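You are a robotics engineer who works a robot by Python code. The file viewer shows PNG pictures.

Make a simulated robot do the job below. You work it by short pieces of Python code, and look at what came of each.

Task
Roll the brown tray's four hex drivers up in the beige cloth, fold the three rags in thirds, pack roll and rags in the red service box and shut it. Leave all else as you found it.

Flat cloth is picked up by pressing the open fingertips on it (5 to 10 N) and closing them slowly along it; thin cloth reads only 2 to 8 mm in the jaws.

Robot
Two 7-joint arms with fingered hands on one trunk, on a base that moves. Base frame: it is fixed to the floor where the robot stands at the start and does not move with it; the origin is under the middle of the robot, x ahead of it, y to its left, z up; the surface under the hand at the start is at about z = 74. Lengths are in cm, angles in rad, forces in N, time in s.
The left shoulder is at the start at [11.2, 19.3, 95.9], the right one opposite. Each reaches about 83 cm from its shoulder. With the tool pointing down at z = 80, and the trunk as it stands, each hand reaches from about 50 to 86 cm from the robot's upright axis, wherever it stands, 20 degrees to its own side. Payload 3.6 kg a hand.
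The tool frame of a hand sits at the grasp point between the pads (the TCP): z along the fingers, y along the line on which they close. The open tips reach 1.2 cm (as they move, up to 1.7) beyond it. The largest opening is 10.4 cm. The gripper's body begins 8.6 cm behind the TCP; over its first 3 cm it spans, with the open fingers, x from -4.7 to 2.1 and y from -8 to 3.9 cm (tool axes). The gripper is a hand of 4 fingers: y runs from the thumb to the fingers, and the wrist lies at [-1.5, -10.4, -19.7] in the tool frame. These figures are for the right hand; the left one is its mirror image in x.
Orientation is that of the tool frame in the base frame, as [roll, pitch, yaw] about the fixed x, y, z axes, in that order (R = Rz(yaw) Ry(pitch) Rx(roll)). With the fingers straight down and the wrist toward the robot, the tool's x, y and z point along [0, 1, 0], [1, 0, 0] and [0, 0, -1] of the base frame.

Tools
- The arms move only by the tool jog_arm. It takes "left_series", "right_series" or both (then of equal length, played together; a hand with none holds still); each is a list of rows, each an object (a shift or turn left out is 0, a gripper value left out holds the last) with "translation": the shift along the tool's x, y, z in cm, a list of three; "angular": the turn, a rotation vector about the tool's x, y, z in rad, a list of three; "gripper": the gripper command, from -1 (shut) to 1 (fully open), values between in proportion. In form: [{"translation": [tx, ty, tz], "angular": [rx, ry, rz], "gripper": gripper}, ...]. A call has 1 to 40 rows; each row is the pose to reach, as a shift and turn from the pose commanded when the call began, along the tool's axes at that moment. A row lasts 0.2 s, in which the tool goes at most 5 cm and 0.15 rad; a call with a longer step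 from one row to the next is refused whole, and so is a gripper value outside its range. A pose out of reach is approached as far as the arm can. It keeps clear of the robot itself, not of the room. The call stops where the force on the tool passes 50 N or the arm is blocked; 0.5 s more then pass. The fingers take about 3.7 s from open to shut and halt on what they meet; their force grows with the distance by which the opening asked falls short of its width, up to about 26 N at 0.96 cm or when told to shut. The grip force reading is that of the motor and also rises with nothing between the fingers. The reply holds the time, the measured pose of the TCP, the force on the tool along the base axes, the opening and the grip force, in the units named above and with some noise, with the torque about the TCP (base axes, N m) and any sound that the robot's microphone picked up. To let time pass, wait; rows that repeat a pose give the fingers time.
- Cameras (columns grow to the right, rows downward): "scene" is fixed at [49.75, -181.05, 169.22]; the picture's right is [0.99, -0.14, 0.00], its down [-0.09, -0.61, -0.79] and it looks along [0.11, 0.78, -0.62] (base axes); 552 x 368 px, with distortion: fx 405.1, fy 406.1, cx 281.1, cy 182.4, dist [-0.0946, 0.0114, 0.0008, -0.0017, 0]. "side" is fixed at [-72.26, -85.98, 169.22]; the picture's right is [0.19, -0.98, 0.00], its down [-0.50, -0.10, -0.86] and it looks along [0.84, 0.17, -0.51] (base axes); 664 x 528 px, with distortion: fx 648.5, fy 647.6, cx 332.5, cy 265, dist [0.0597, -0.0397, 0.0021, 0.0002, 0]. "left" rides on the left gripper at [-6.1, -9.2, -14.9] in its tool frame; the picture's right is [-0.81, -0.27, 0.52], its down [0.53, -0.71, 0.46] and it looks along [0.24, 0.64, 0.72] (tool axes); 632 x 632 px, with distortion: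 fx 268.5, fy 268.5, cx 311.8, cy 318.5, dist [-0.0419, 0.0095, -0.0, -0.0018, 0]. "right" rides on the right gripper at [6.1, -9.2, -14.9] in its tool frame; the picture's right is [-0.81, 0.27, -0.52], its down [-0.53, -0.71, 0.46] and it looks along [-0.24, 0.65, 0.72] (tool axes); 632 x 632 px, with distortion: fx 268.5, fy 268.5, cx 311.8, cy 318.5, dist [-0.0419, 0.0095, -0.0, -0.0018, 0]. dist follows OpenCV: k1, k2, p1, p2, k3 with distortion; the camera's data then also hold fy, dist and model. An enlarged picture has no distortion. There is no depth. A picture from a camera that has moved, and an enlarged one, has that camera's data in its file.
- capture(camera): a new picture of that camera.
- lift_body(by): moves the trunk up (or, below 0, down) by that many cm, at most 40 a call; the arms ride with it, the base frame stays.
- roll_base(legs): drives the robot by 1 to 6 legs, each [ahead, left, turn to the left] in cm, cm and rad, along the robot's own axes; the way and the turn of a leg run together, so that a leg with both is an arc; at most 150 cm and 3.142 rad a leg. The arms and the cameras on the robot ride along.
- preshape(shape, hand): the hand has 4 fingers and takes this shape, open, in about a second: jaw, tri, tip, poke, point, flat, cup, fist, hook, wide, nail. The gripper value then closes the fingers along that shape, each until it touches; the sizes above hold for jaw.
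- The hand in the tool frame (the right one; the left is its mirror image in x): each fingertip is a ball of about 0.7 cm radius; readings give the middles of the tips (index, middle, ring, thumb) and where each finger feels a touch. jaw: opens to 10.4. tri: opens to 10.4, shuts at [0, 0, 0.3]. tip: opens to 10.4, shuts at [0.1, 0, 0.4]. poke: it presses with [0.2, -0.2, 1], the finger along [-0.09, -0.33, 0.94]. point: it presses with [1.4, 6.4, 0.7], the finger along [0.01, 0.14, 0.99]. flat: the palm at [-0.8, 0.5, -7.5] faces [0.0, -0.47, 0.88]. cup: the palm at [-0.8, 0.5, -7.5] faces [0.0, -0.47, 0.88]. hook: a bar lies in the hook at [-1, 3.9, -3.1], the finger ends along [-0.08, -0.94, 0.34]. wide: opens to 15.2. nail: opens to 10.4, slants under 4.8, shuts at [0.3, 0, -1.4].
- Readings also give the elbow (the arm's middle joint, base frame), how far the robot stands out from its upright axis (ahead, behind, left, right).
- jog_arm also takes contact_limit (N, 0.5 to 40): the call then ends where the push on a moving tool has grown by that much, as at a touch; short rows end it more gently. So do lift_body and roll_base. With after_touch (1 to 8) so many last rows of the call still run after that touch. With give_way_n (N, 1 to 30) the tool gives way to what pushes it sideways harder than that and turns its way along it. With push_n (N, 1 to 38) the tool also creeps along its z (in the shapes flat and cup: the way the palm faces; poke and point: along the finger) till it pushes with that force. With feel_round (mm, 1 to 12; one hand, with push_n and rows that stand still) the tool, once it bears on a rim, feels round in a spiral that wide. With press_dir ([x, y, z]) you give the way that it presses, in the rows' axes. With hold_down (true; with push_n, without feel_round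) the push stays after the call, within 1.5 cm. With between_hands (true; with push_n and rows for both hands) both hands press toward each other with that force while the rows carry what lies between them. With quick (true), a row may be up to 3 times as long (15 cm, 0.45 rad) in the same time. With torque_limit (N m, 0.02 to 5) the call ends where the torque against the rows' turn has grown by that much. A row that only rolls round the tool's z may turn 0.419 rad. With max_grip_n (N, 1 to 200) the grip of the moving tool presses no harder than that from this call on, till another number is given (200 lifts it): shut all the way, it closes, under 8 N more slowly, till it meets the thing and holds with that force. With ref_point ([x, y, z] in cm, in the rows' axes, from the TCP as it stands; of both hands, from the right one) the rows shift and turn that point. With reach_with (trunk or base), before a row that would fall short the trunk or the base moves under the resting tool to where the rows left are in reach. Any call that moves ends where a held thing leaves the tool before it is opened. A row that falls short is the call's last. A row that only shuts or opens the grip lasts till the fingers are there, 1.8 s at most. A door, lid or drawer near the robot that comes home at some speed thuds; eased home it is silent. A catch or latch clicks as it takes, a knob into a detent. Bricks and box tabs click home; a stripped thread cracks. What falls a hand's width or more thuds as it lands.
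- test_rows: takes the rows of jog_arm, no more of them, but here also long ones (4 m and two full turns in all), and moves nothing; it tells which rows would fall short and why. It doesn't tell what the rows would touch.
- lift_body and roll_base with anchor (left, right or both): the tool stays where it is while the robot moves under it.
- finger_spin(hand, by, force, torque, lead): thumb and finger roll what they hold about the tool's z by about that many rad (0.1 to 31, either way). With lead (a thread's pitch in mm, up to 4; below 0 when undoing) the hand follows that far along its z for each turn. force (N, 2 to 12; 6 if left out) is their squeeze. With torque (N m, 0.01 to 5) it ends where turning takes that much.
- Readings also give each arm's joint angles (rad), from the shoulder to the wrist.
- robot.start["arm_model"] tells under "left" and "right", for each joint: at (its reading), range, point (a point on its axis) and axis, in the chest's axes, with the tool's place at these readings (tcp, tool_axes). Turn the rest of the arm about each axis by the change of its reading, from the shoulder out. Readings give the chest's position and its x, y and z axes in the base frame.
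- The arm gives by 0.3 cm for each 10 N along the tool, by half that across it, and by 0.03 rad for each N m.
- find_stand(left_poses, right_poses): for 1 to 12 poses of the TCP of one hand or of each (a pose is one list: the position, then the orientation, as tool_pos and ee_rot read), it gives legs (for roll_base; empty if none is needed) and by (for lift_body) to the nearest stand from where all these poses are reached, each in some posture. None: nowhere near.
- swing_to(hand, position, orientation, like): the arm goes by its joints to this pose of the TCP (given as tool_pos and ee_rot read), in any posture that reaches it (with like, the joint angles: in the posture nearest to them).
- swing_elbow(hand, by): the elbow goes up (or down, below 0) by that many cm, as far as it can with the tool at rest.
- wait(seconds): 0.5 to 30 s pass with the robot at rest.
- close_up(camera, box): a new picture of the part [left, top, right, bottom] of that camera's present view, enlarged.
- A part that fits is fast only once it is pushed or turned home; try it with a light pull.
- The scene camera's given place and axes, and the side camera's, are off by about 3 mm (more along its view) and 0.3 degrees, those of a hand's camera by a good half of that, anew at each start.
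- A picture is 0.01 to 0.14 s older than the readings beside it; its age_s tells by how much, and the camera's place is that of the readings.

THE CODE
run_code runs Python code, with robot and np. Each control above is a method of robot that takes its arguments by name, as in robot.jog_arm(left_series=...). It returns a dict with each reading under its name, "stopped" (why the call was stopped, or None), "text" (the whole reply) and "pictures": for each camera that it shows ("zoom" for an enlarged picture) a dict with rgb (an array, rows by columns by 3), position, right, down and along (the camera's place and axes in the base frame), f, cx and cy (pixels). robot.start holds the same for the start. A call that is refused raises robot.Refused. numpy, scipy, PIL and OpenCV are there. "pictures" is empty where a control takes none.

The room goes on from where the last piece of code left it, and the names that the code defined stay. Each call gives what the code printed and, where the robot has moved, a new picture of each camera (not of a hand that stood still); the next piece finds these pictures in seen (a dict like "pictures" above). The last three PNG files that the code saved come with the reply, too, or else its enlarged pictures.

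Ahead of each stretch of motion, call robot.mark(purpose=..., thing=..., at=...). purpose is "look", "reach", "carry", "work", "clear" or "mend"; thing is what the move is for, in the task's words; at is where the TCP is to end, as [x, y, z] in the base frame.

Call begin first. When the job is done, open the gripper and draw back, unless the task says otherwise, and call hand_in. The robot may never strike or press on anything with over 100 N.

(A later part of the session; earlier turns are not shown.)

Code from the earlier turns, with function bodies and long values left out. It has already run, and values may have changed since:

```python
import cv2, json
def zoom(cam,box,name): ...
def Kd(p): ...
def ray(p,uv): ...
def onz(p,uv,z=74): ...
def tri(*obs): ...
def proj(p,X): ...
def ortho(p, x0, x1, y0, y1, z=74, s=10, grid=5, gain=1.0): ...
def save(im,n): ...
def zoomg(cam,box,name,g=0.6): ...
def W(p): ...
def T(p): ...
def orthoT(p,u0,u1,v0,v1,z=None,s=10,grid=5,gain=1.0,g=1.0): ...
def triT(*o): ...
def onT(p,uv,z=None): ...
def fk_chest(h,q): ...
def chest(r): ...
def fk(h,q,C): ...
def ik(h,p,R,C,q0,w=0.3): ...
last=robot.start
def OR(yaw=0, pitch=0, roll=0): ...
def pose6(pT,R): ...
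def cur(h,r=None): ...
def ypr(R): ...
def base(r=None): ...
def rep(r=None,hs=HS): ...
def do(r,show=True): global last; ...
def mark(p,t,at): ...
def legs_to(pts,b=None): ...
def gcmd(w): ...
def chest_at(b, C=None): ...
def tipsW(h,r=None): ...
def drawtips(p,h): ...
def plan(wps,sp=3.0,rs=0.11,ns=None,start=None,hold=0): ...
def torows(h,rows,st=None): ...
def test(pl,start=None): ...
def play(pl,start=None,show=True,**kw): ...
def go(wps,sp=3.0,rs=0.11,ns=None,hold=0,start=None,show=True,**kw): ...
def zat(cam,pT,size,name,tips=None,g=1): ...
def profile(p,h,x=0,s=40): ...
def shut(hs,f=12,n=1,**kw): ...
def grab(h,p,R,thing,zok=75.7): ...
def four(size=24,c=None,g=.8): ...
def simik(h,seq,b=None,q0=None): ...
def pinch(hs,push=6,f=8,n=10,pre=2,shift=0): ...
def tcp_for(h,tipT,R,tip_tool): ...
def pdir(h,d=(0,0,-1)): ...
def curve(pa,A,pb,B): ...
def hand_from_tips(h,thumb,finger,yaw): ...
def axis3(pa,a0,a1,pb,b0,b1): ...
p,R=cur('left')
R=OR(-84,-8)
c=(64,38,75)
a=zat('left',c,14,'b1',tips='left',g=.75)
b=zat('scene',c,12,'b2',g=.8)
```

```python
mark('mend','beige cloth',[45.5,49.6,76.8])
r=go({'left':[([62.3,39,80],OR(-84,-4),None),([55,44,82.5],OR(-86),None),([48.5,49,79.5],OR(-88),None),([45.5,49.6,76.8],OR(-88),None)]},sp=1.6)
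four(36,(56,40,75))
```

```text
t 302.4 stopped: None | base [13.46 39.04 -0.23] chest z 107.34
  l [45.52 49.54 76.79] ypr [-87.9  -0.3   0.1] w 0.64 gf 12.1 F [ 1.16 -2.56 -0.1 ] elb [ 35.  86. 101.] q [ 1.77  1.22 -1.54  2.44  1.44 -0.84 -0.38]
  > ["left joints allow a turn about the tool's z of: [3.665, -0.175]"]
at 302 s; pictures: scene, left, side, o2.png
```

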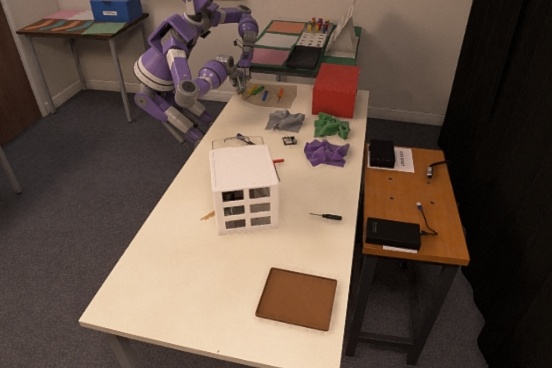

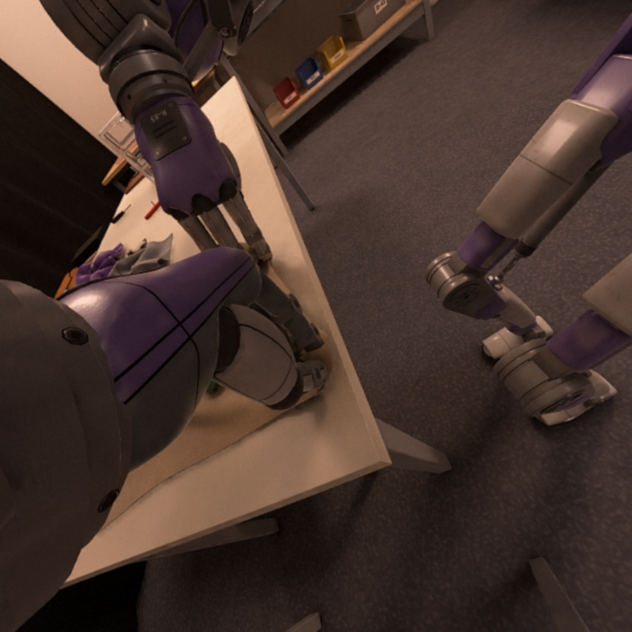

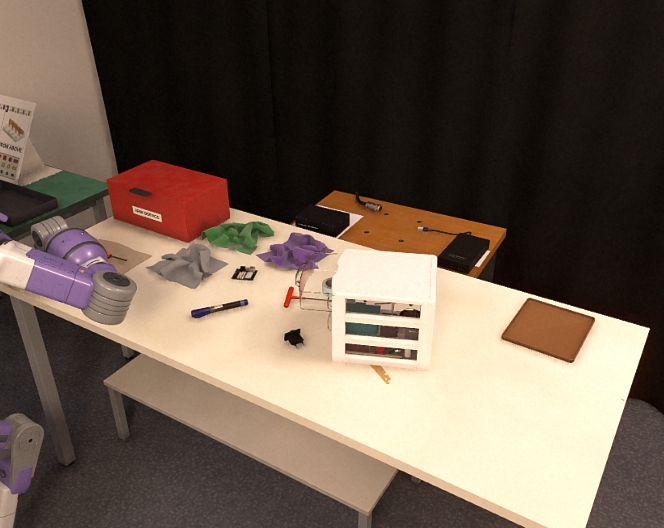

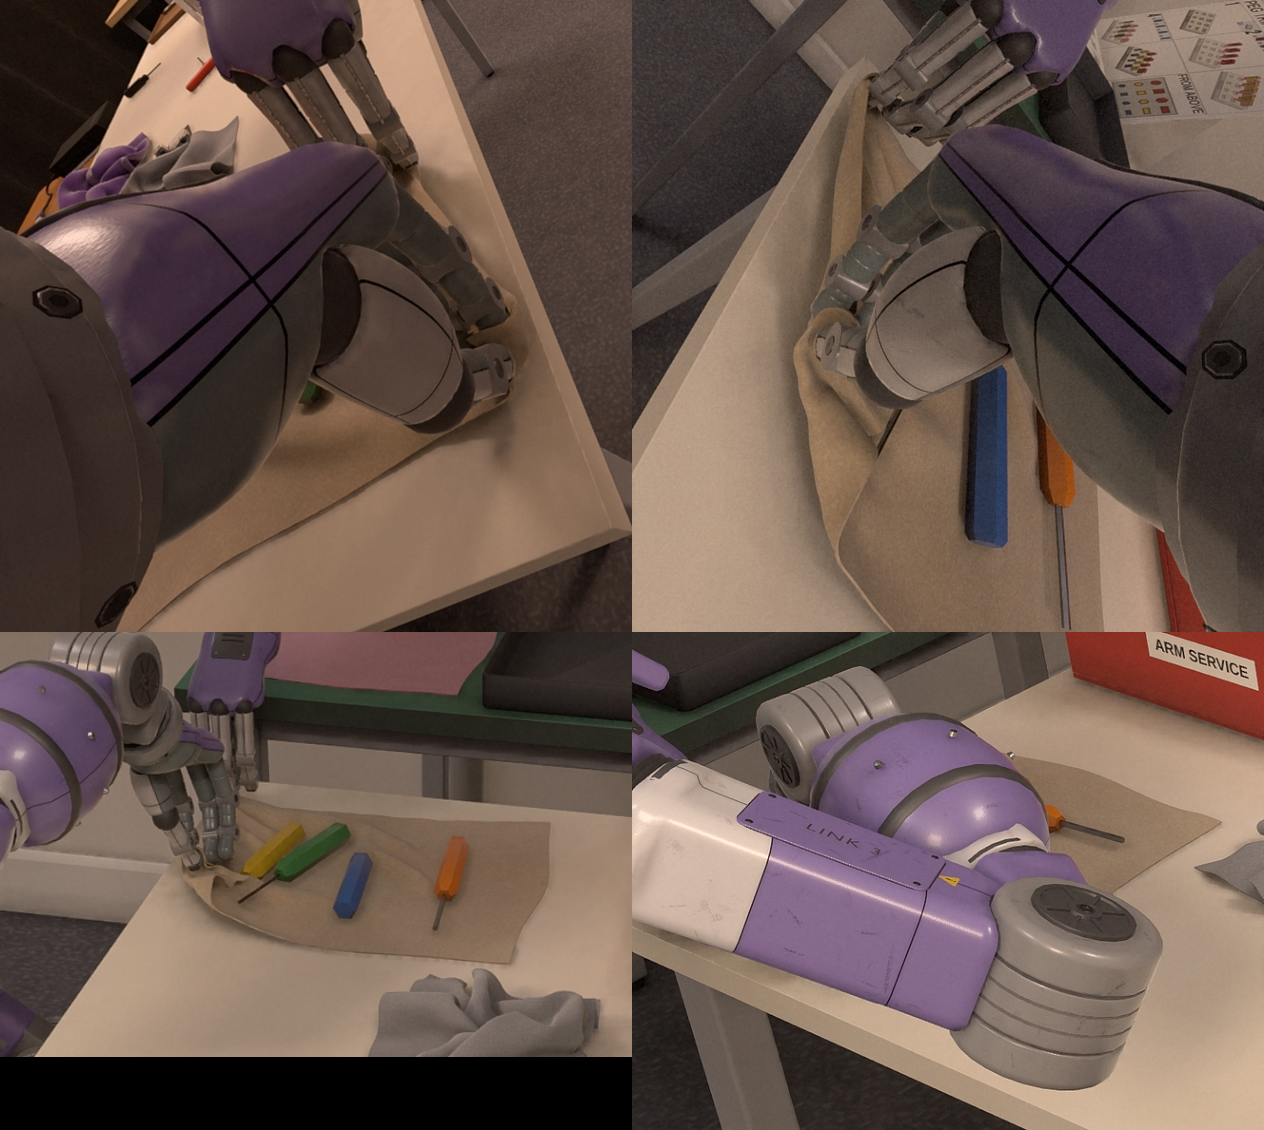

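```python
b=zat('scene',(57,38,75),12,'b2',g=.8); save(cv2.resize(b['im'],None,fx=2,fy=2,interpolation=cv2.INTER_CUBIC),'o1')
b=zat('scene',(60,38,75),28,'b4',g=.8)
save(orthoT(b,40,86,18,60,z=74.6,s=20,g=.8),'o2')
cc=zat('right',(52,32,75),16,'b3',g=.7); save(cc['im'],'o3')
```

```text
at 302 s; pictures: o1.png, o2.png, o3.png
```

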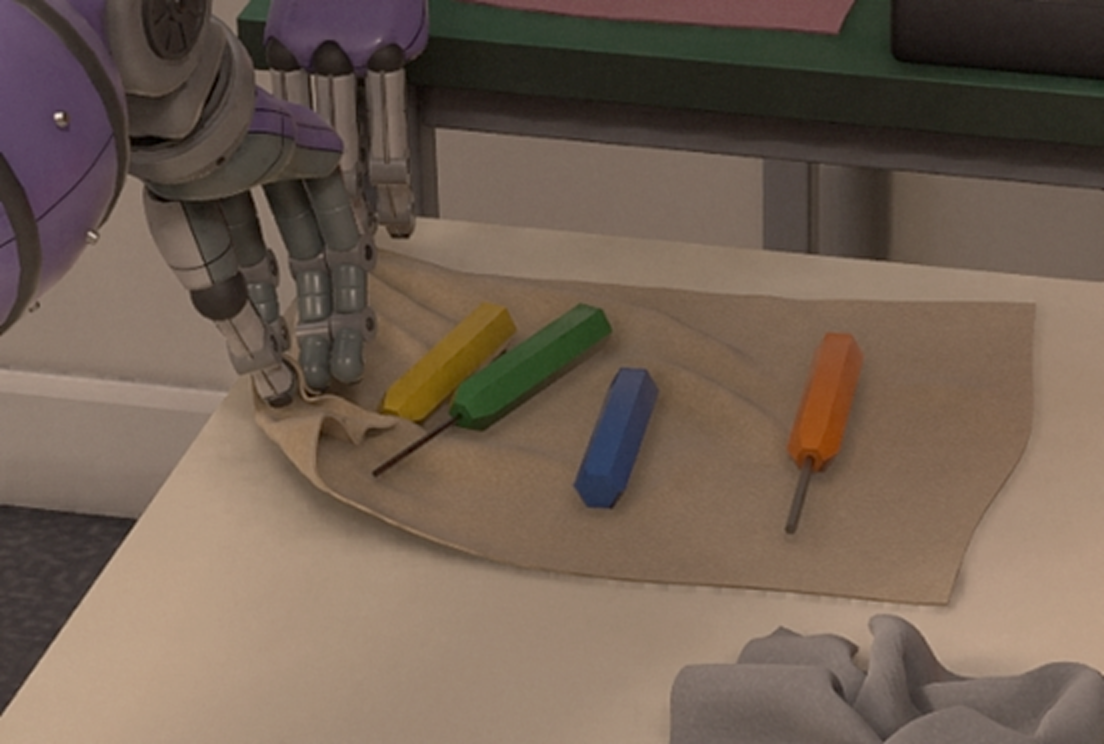

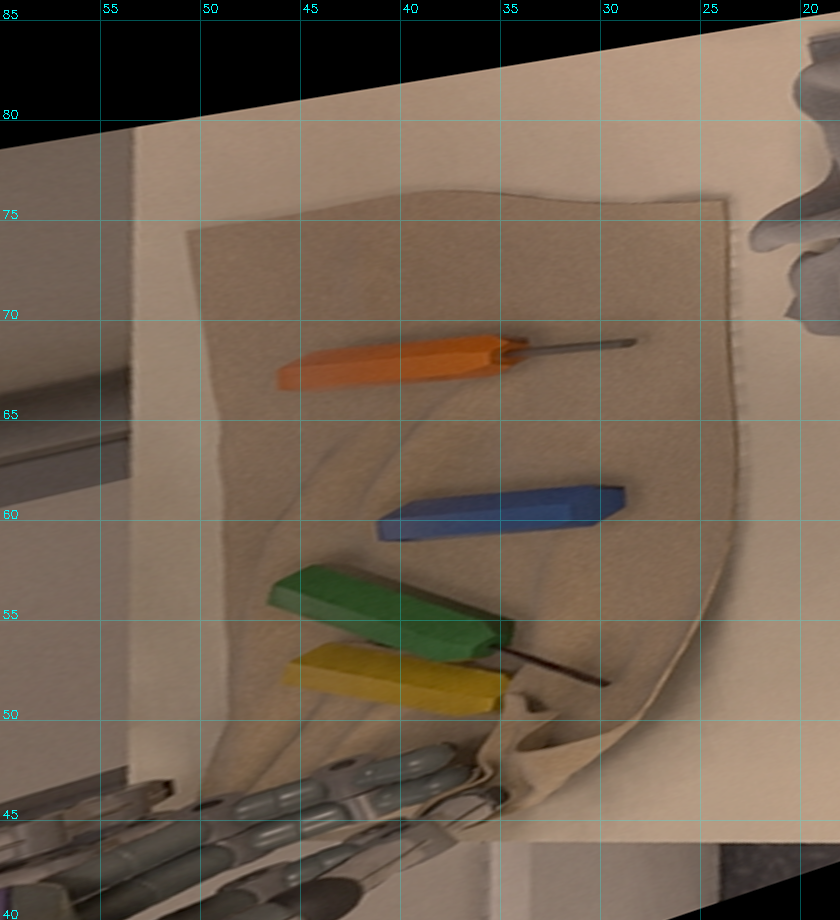

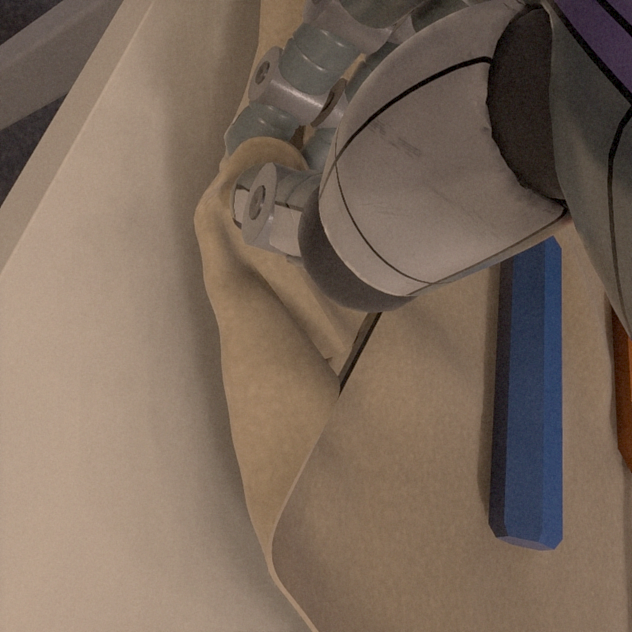

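```python
simik('right',[([46.5,32.3,76.2],OR(90)),([50,31,81],OR(75)),([57,31,81],OR(40)),([61.3,32.5,79],OR(8)),([62.5,25,76],OR(8))])
simik('left',[([53,42,75.5],OR(-12)),([54,49,76],OR(-12)),([56.5,42,75.5],OR(-22))])
mark('mend','beige cloth',[62.3,47.8,78])
r=go({'left':[([45.5,49.3,75.8],None,None),([45.3,49.5,75.8],None,2.4),([46.5,49.5,79],None,2.4),([55,49,81],None,1.6),([62.3,47.9,78],OR(-90),1.0)],
      'right':[([46.6,32.4,76.3],OR(90),None),([46.6,32.0,76.3],None,3.0),([48,31.5,80.5],OR(86),3.0),([55,31,82],OR(48),2.8),([61.3,32,79.5],OR(8),2.6)]},ns=[3,4,4,7,8])
four(36,(56,38,75))
```

```text
r [46.5 32.3 76.2] [90. -0.  0.] q [ 1.36  0.96 -1.09  2.38  1.31 -1.11 -0.33] err 0.0 0.00 elb [37. -5. 93.] wr [48. 22. 96.]
  r [50 31 81] [75. -0.  0.] q [ 1.45  0.99 -0.99  2.41  1.31 -1.16 -0.04] err 0.0 0.00 elb [38. -6. 95.] wr [ 49.  21. 101.]
  r [57 31 81] [40. -0.  0.] q [ 1.42  0.85 -0.94  2.36  0.88 -1.36  0.57] err 0.0 0.00 elb [40. -3. 92.] wr [ 50.  23. 101.]
  r [61.3 32.5 79. ] [ 8. -0.  0.] q [ 1.41  0.6  -1.01  2.24  0.49 -1.7   1.05] err 0.0 0.00 elb [43.  4. 88.] wr [51. 30. 99.]
  r [62.5 25.  76. ] [ 8. -0.  0.] q [ 1.31  0.85 -0.94  2.22  0.55 -1.44  0.96] err 0.0 0.00 elb [38. -3. 90.] wr [52. 22. 96.]
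  l [53.  42.  75.5] [-12.  -0.   0.] q [ 1.41  0.62 -1.3   2.43  0.35 -1.73  1.27] err 0.0 0.00 elb [43. 74. 88.] wr [43. 46. 95.]
  l [54 49 76] [-12.  -0.   0.] q [ 1.4   0.91 -1.22  2.5   0.45 -1.53  1.21] err 0.0 0.00 elb [38. 81. 92.] wr [44. 53. 96.]
  l [56.5 42.  75.5] [-22.  -0.   0.] q [ 1.48  0.69 -1.27  2.33  0.49 -1.49  1.08] err 0.0 0.00 elb [43. 75. 90.] wr [47. 47. 95.]
t 308.3 stopped: None | base [13.46 39.04 -0.23] chest z 107.39
  l [62.3  47.97 77.92] ypr [-90.2   0.2   0.1] w 0.94 gf 0.2 F [ 0.51 -0.24 -0.5 ] elb [ 44.  80. 100.] q [ 1.88  0.86 -1.45  1.78  1.8  -1.01 -0.8 ]
  r [61.33 31.92 79.49] ypr [ 7.7 -0.1 -0.1] w 2.64 gf 0.1 F [0.28 0.1  0.2 ] elb [43.  3. 90.] q [ 1.46  0.64 -1.05  2.25  0.54 -1.68  1.09]
  > ["left joints allow a turn about the tool's z of: [2.618, -3.142]", "right joints allow a turn about the tool's z of: [1.571, -4.189]"]
at 308 s; pictures: scene, right, left, side, o2.png
```

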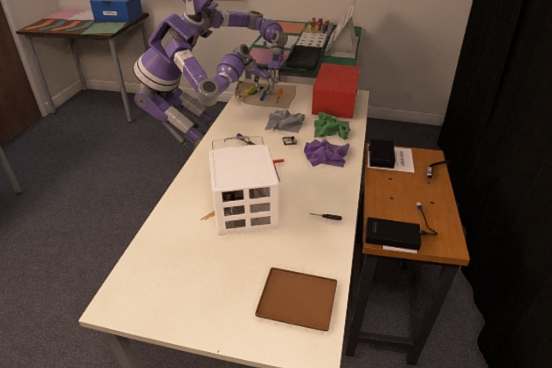

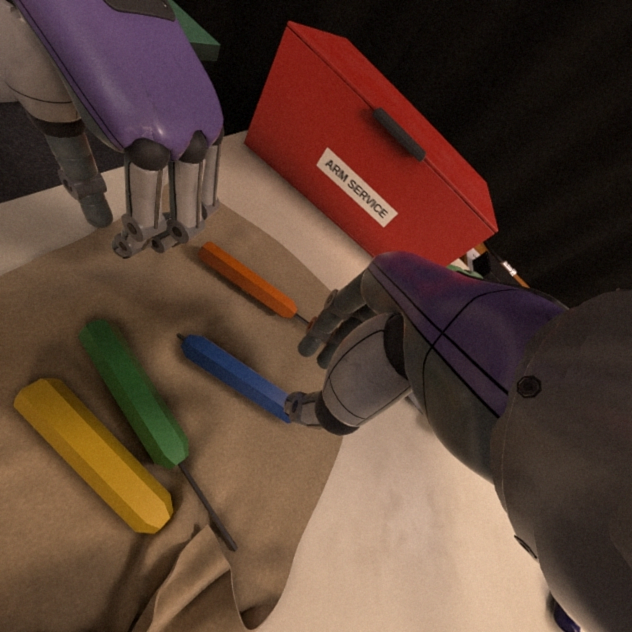

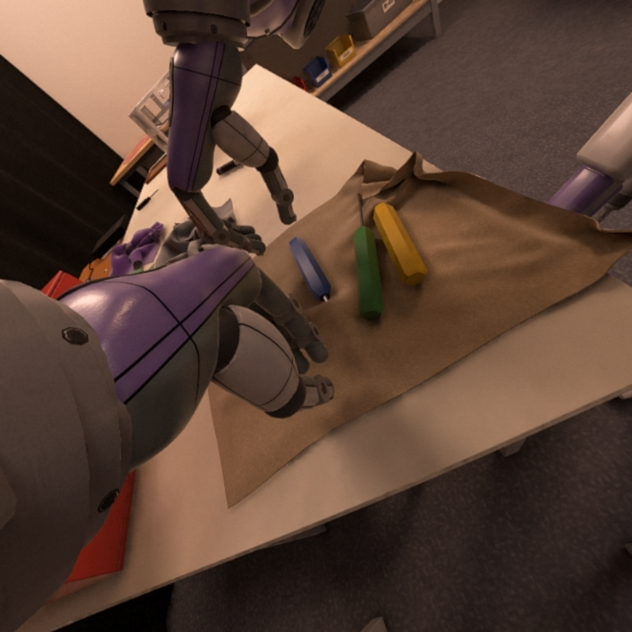

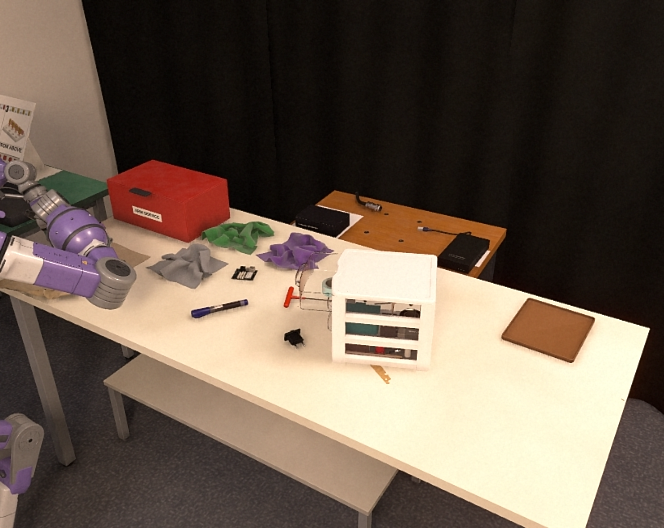

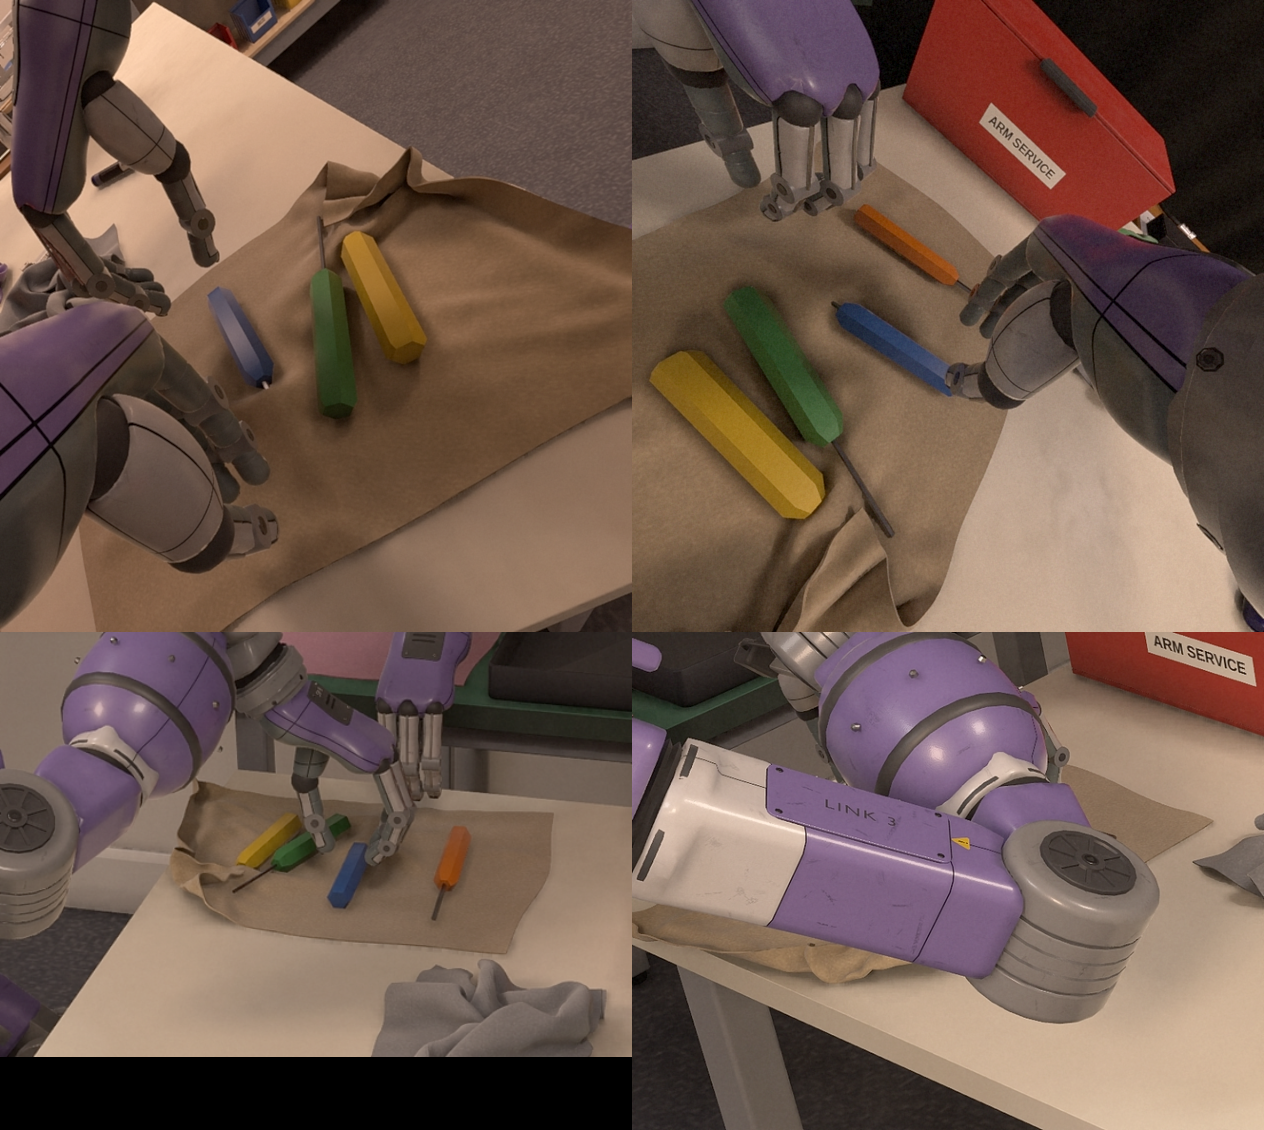

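```python
pl_=robot.capture(camera='left')['pictures']['left'];pr_=robot.capture(camera='right')['pictures']['right']
save(np.hstack([orthoT(pl_,40,80,20,56,z=75.2,s=20,g=.75),orthoT(pr_,40,80,20,56,z=75.2,s=20,g=.75)]),'o1')
a=zat('left',(48,30,75),12,'b1',g=.75); save(a['im'],'o2')
```

```text
at 308 s; pictures: o1.png, o2.png
```

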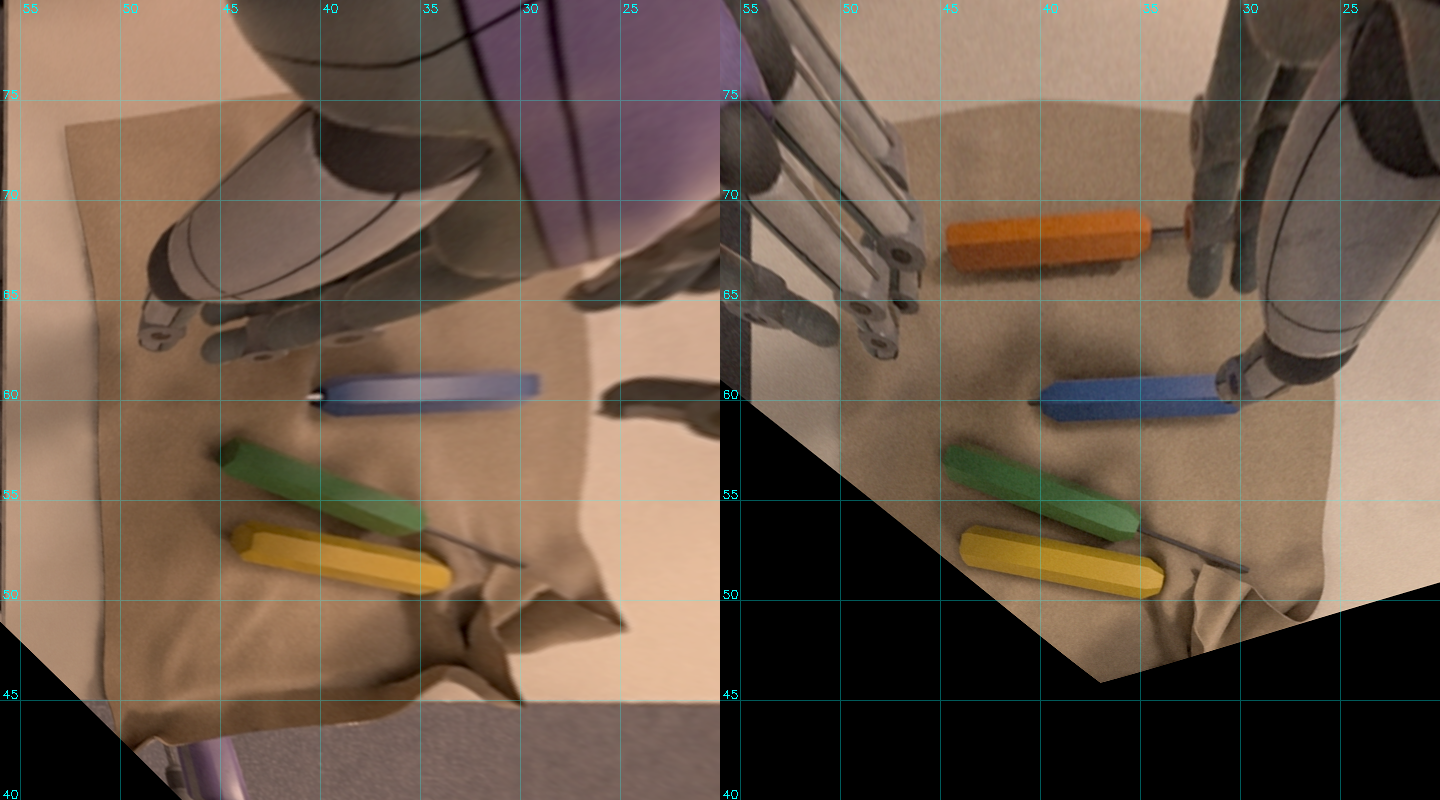

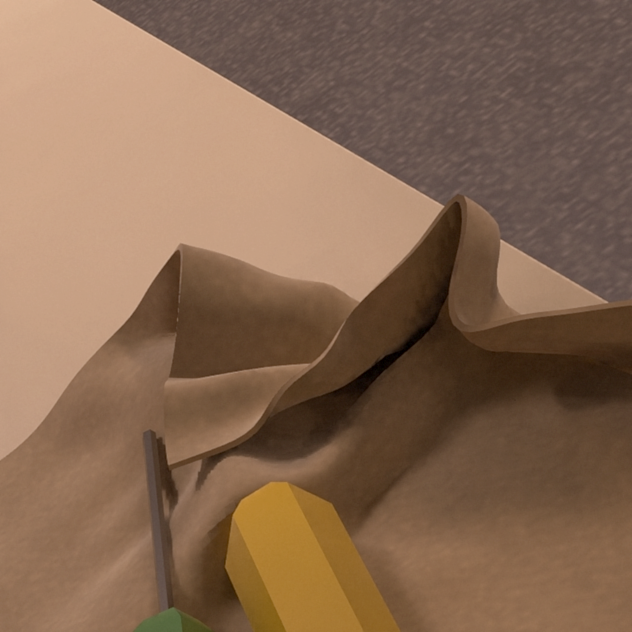

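```python
mark('mend','blue hex driver',[60.1,36,75.3])
r=go({'left':[([62.5,49.0,76.6],None,0.9),([62.5,49.0,75.8],None,0.9)],'right':[([60.15,35.6,77.6],OR(5),2.3),([60.1,36,76.6],OR(5),2.3)]},ns=[5,2])
if not r['stopped']:
    r=robot.jog_arm(left_series=[{}]*4,push_n=5,hold_down=True);do(r,False);rep(last,['left'])
    r=go({'right':[([60.1,36,75.2],None,None)]},ns=[4],contact_limit=3)
    if cur('right')[0][2]<75.8: shut('right',8,2,push_n=2)
four(24,(60,40,75))
```

```text
t 310.2 stopped: None | base [13.46 39.04 -0.23] chest z 107.41
  l [62.49 48.99 75.86] ypr [-90.1   0.2   0.2] w 0.91 gf 0.0 F [-0.11 -0.57 -0.1 ] elb [44. 80. 99.] q [ 1.83  0.87 -1.45  1.76  1.8  -0.99 -0.85]
  r [60.11 36.04 76.61] ypr [ 5.1 -0.1 -0.1] w 2.29 gf 0.0 F [0.41 0.05 0.1 ] elb [44.  7. 88.] q [ 1.44  0.5  -1.16  2.2   0.39 -1.74  1.2 ]
  > ["left joints allow a turn about the tool's z of: [2.618, -3.142]", "right joints allow a turn about the tool's z of: [0.349, -4.189]"]
t 311.5 stopped: None | base [13.46 39.04 -0.23] chest z 107.41
  l [62.48 48.94 75.23] ypr [-90.1   0.3   0.2] w 0.9 gf 0.0 F [-0.52 -0.62  4.1 ] elb [44. 80. 99.] q [ 1.82  0.87 -1.45  1.75  1.8  -0.98 -0.86]
  > ['left_mean force: [-0.16, -0.62, 1.36]', 'left_still pressing with: 5', 'right_mean force: [0.37, 0.04, 0.24]', "left joints allow a turn about the tool's z of: [2.618, -2.094]"]
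t 312.8 stopped: None | base [13.46 39.04 -0.23] chest z 107.41
  r [60.05 36.04 75.29] ypr [ 5.1  0.  -0.1] w 2.29 gf 0.0 F [0.53 0.3  1.  ] elb [44.  6. 87.] q [ 1.41  0.51 -1.17  2.18  0.36 -1.7   1.2 ]
  > ['left_still pressing with: 5', "right joints allow a turn about the tool's z of: [1.571, -4.189]"]
t 314.1 stopped: None | base [13.46 39.04 -0.23] chest z 107.41
  r [60.05 36.03 75.3 ] ypr [ 5.2  0.  -0.1] w 1.32 gf 8.1 F [-0.03  0.09  2.  ] elb [44.  6. 87.] q [ 1.41  0.51 -1.17  2.18  0.36 -1.7   1.2 ]
  > ['left_mean force: [0.05, -0.73, 5.17]', 'left_still pressing with: 5', 'left_touch: [-, -, -, [-0.41, -1.19, 1.17]]', 'right_mean force: [0.09, 0.09, 1.5]', 'right_touch: [[0.6, 0.97, 0.23], [-0.92, 0.78, 0.2], [-2.73, 0.51, 0.15], [0.01, -1.19, 0.27]]', "right joints allow a turn about the tool's z of: [0.349, -4.189]"]
at 314 s; pictures: scene, right, left, side, o2.png
```

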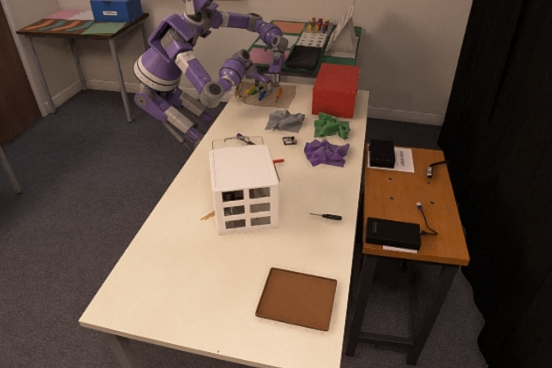

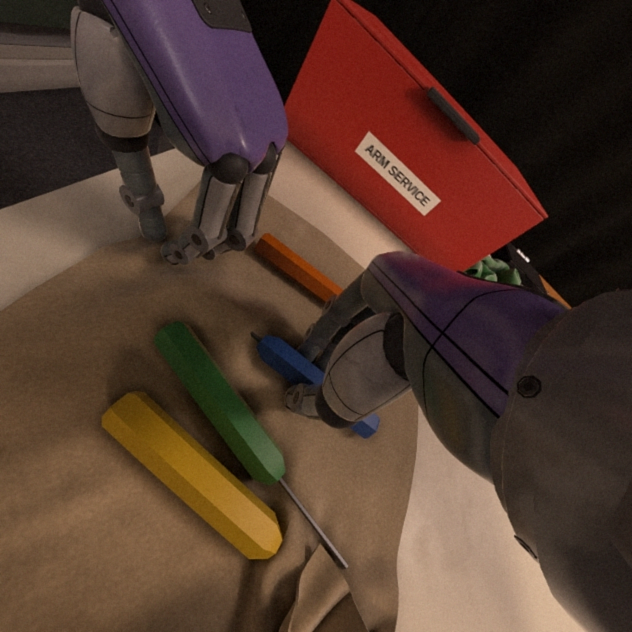

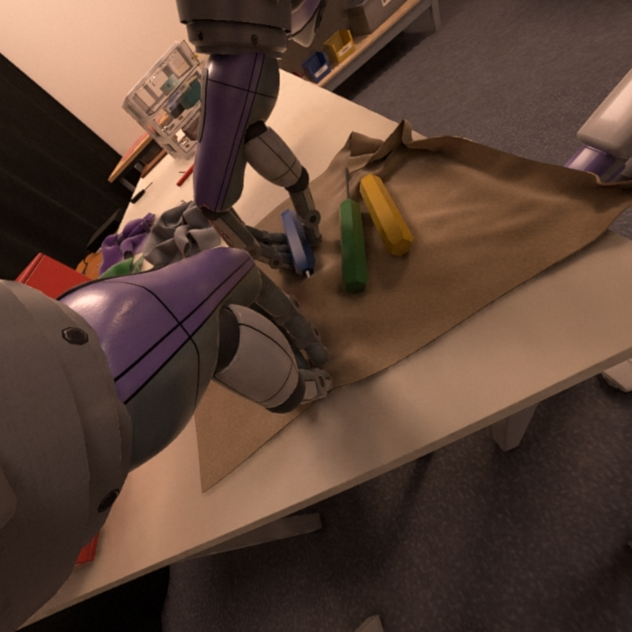

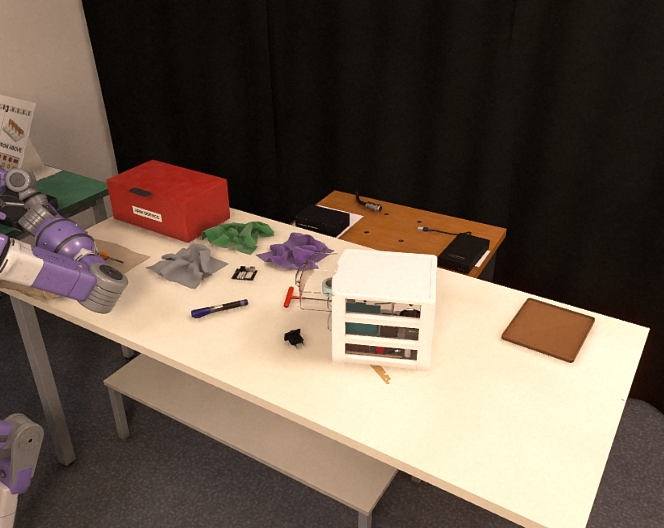

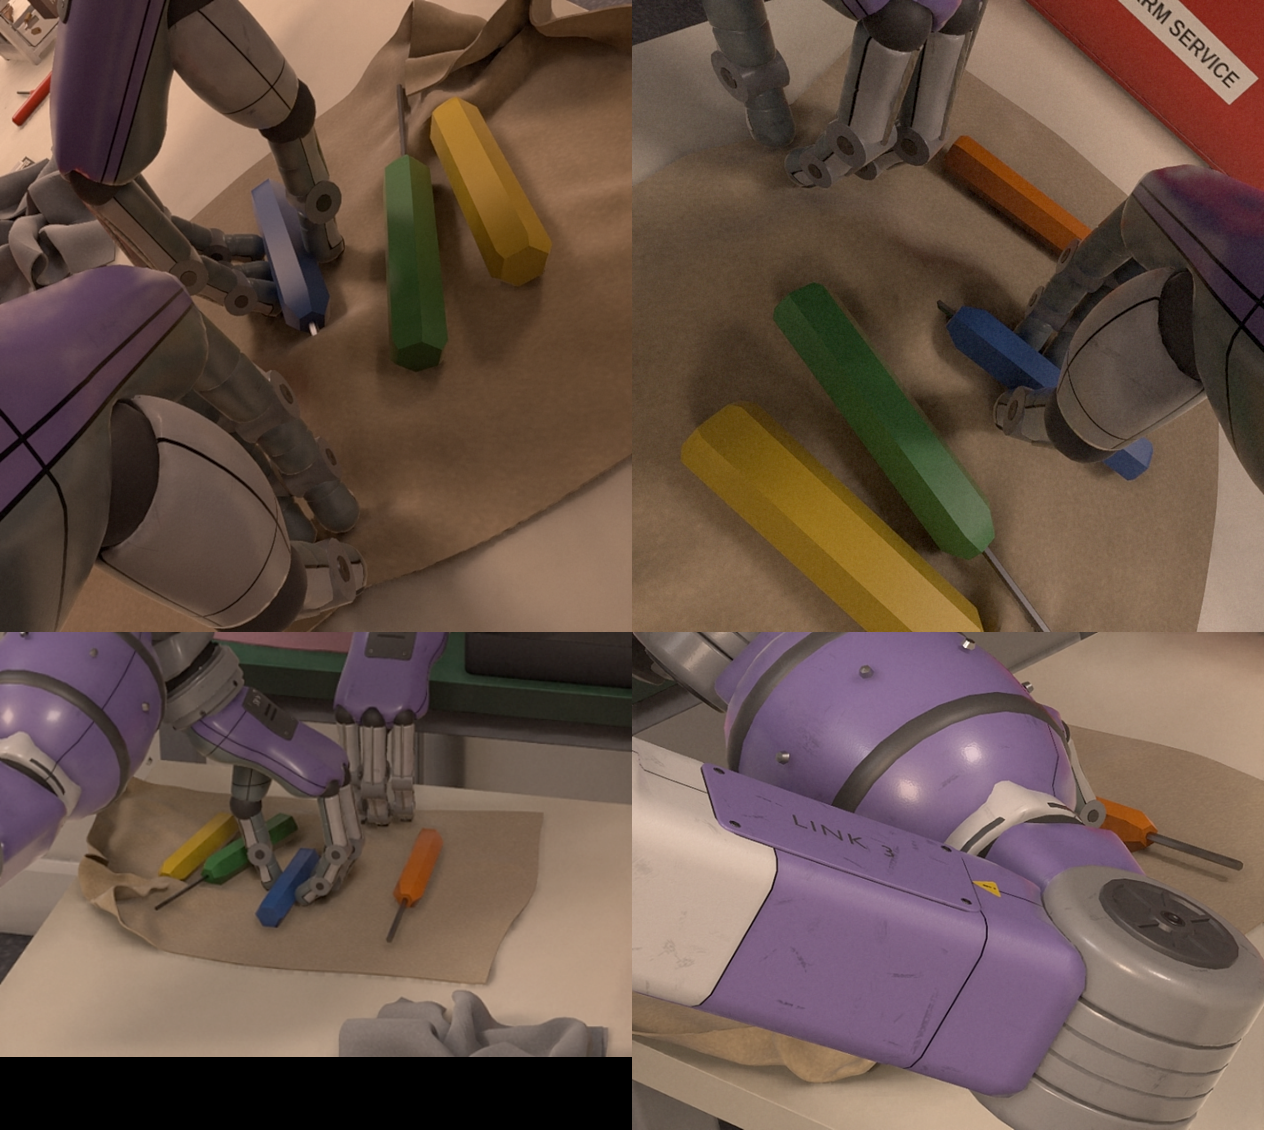

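```python
mark('mend','blue hex driver',[60.25,28.2,76.0])
r=go({'right':[([60.05,35.8,75.8],None,None),([60.25,28.2,76.0],None,None)]},ns=[2,10])
four(24,(60,38,75))
```

```text
t 317.0 stopped: None | base [13.46 39.04 -0.23] chest z 107.4
  r [60.23 28.12 75.97] ypr [5.2 0.1 0. ] w 1.3 gf 8.6 F [ 0.34  0.23 -0.3 ] elb [40. -1. 90.] q [ 1.37  0.78 -1.07  2.29  0.47 -1.56  1.13]
  > ['left_still pressing with: 5', 'left_touch: [-, -, -, [-0.4, -1.24, 1.2]]', 'right_touch: [[0.56, 1.14, 0.24], [-1.06, 0.85, 0.18], [-2.62, 0.64, 0.26], [0.0, -1.1, 0.32]]', "right joints allow a turn about the tool's z of: [0.524, -4.189]"]
at 317 s; pictures: scene, right, side, o2.png
```

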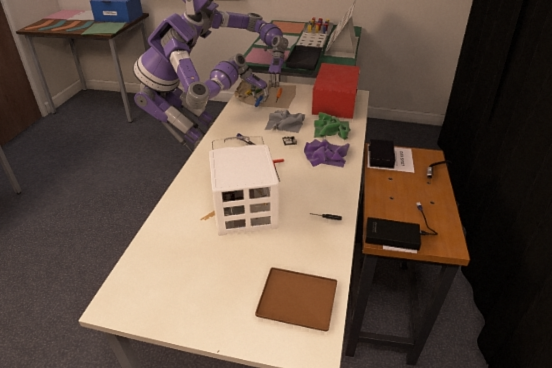

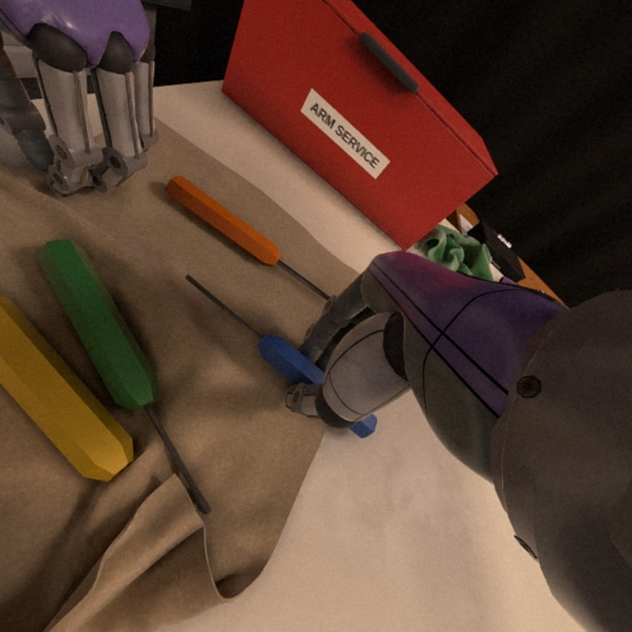

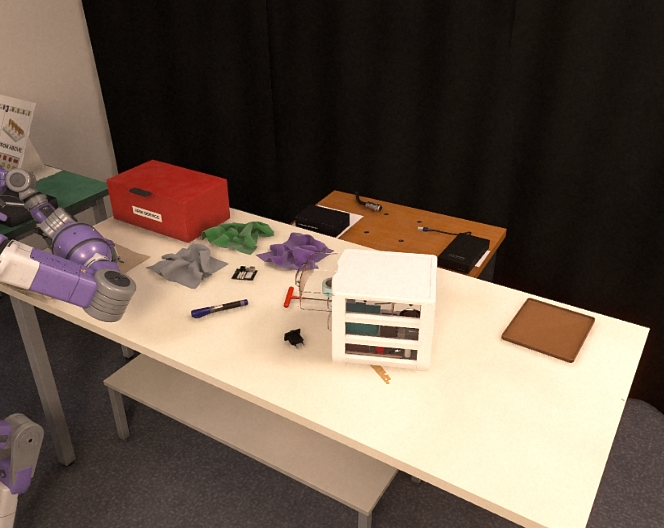

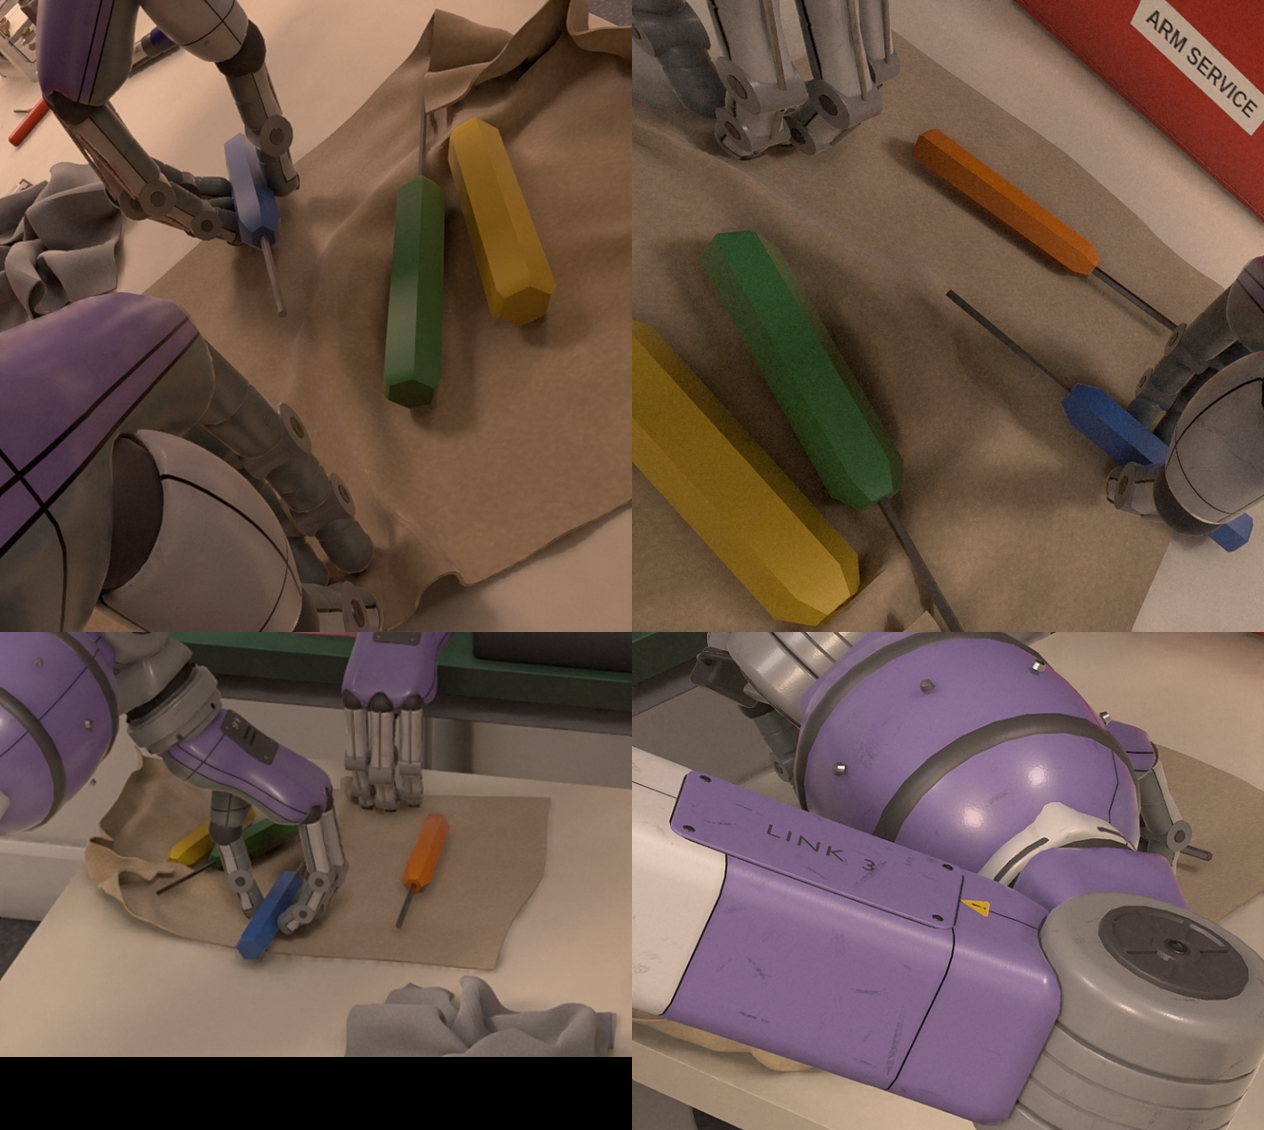

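```python
mark('mend','blue hex driver',[63.5,38,75.3])
r=go({'left':[([62.3,49.3,78],None,1.2),([61,52.5,81],OR(-75),1.8),([59.5,53.5,82],OR(-60),2.2)],
      'right':[([60.6,28.8,78],None,None),([62.6,35,78.4],None,None),([63.5,37.9,76.8],OR(5),None)]},ns=[3,4,4])
pr_=robot.capture(camera='right')['pictures']['right'];pl_=robot.capture(camera='left')['pictures']['left']
save(np.hstack([orthoT(pl_,40,80,20,56,z=75.2,s=20,g=.75),orthoT(pr_,40,80,20,56,z=75.2,s=20,g=.75)]),'o1')
b=zat('scene',(60,38,75),28,'b4',g=.8)
save(orthoT(b,40,86,18,60,z=74.2,s=18,g=.8),'o2')
```

```text
t 319.7 stopped: None | base [13.46 39.04 -0.23] chest z 107.36
  l [59.48 53.47 81.9 ] ypr [-59.7  -0.2  -0.2] w 2.29 gf 0.0 F [-0.09 -0.03  0.  ] elb [ 37.  85. 103.] q [ 1.93  1.17 -1.44  2.15  1.49 -0.9  -0.08]
  r [63.61 37.98 76.74] ypr [ 5.2  0.  -0.1] w 1.3 gf 7.5 F [ 0.28  0.1  -0.1 ] elb [46.  9. 88.] q [ 1.49  0.43 -1.15  2.05  0.41 -1.68  1.16]
  > ['right_touch: [[0.61, 1.08, 0.18], [-1.02, 0.83, 0.16], [-2.61, 0.57, 0.26], [0.02, -1.16, 0.32]]', "left joints allow a turn about the tool's z of: [3.142, -2.618]", "right joints allow a turn about the tool's z of: [1.745, -4.014]"]
at 320 s; pictures: scene, right, left, side, o1.png, o2.png
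```

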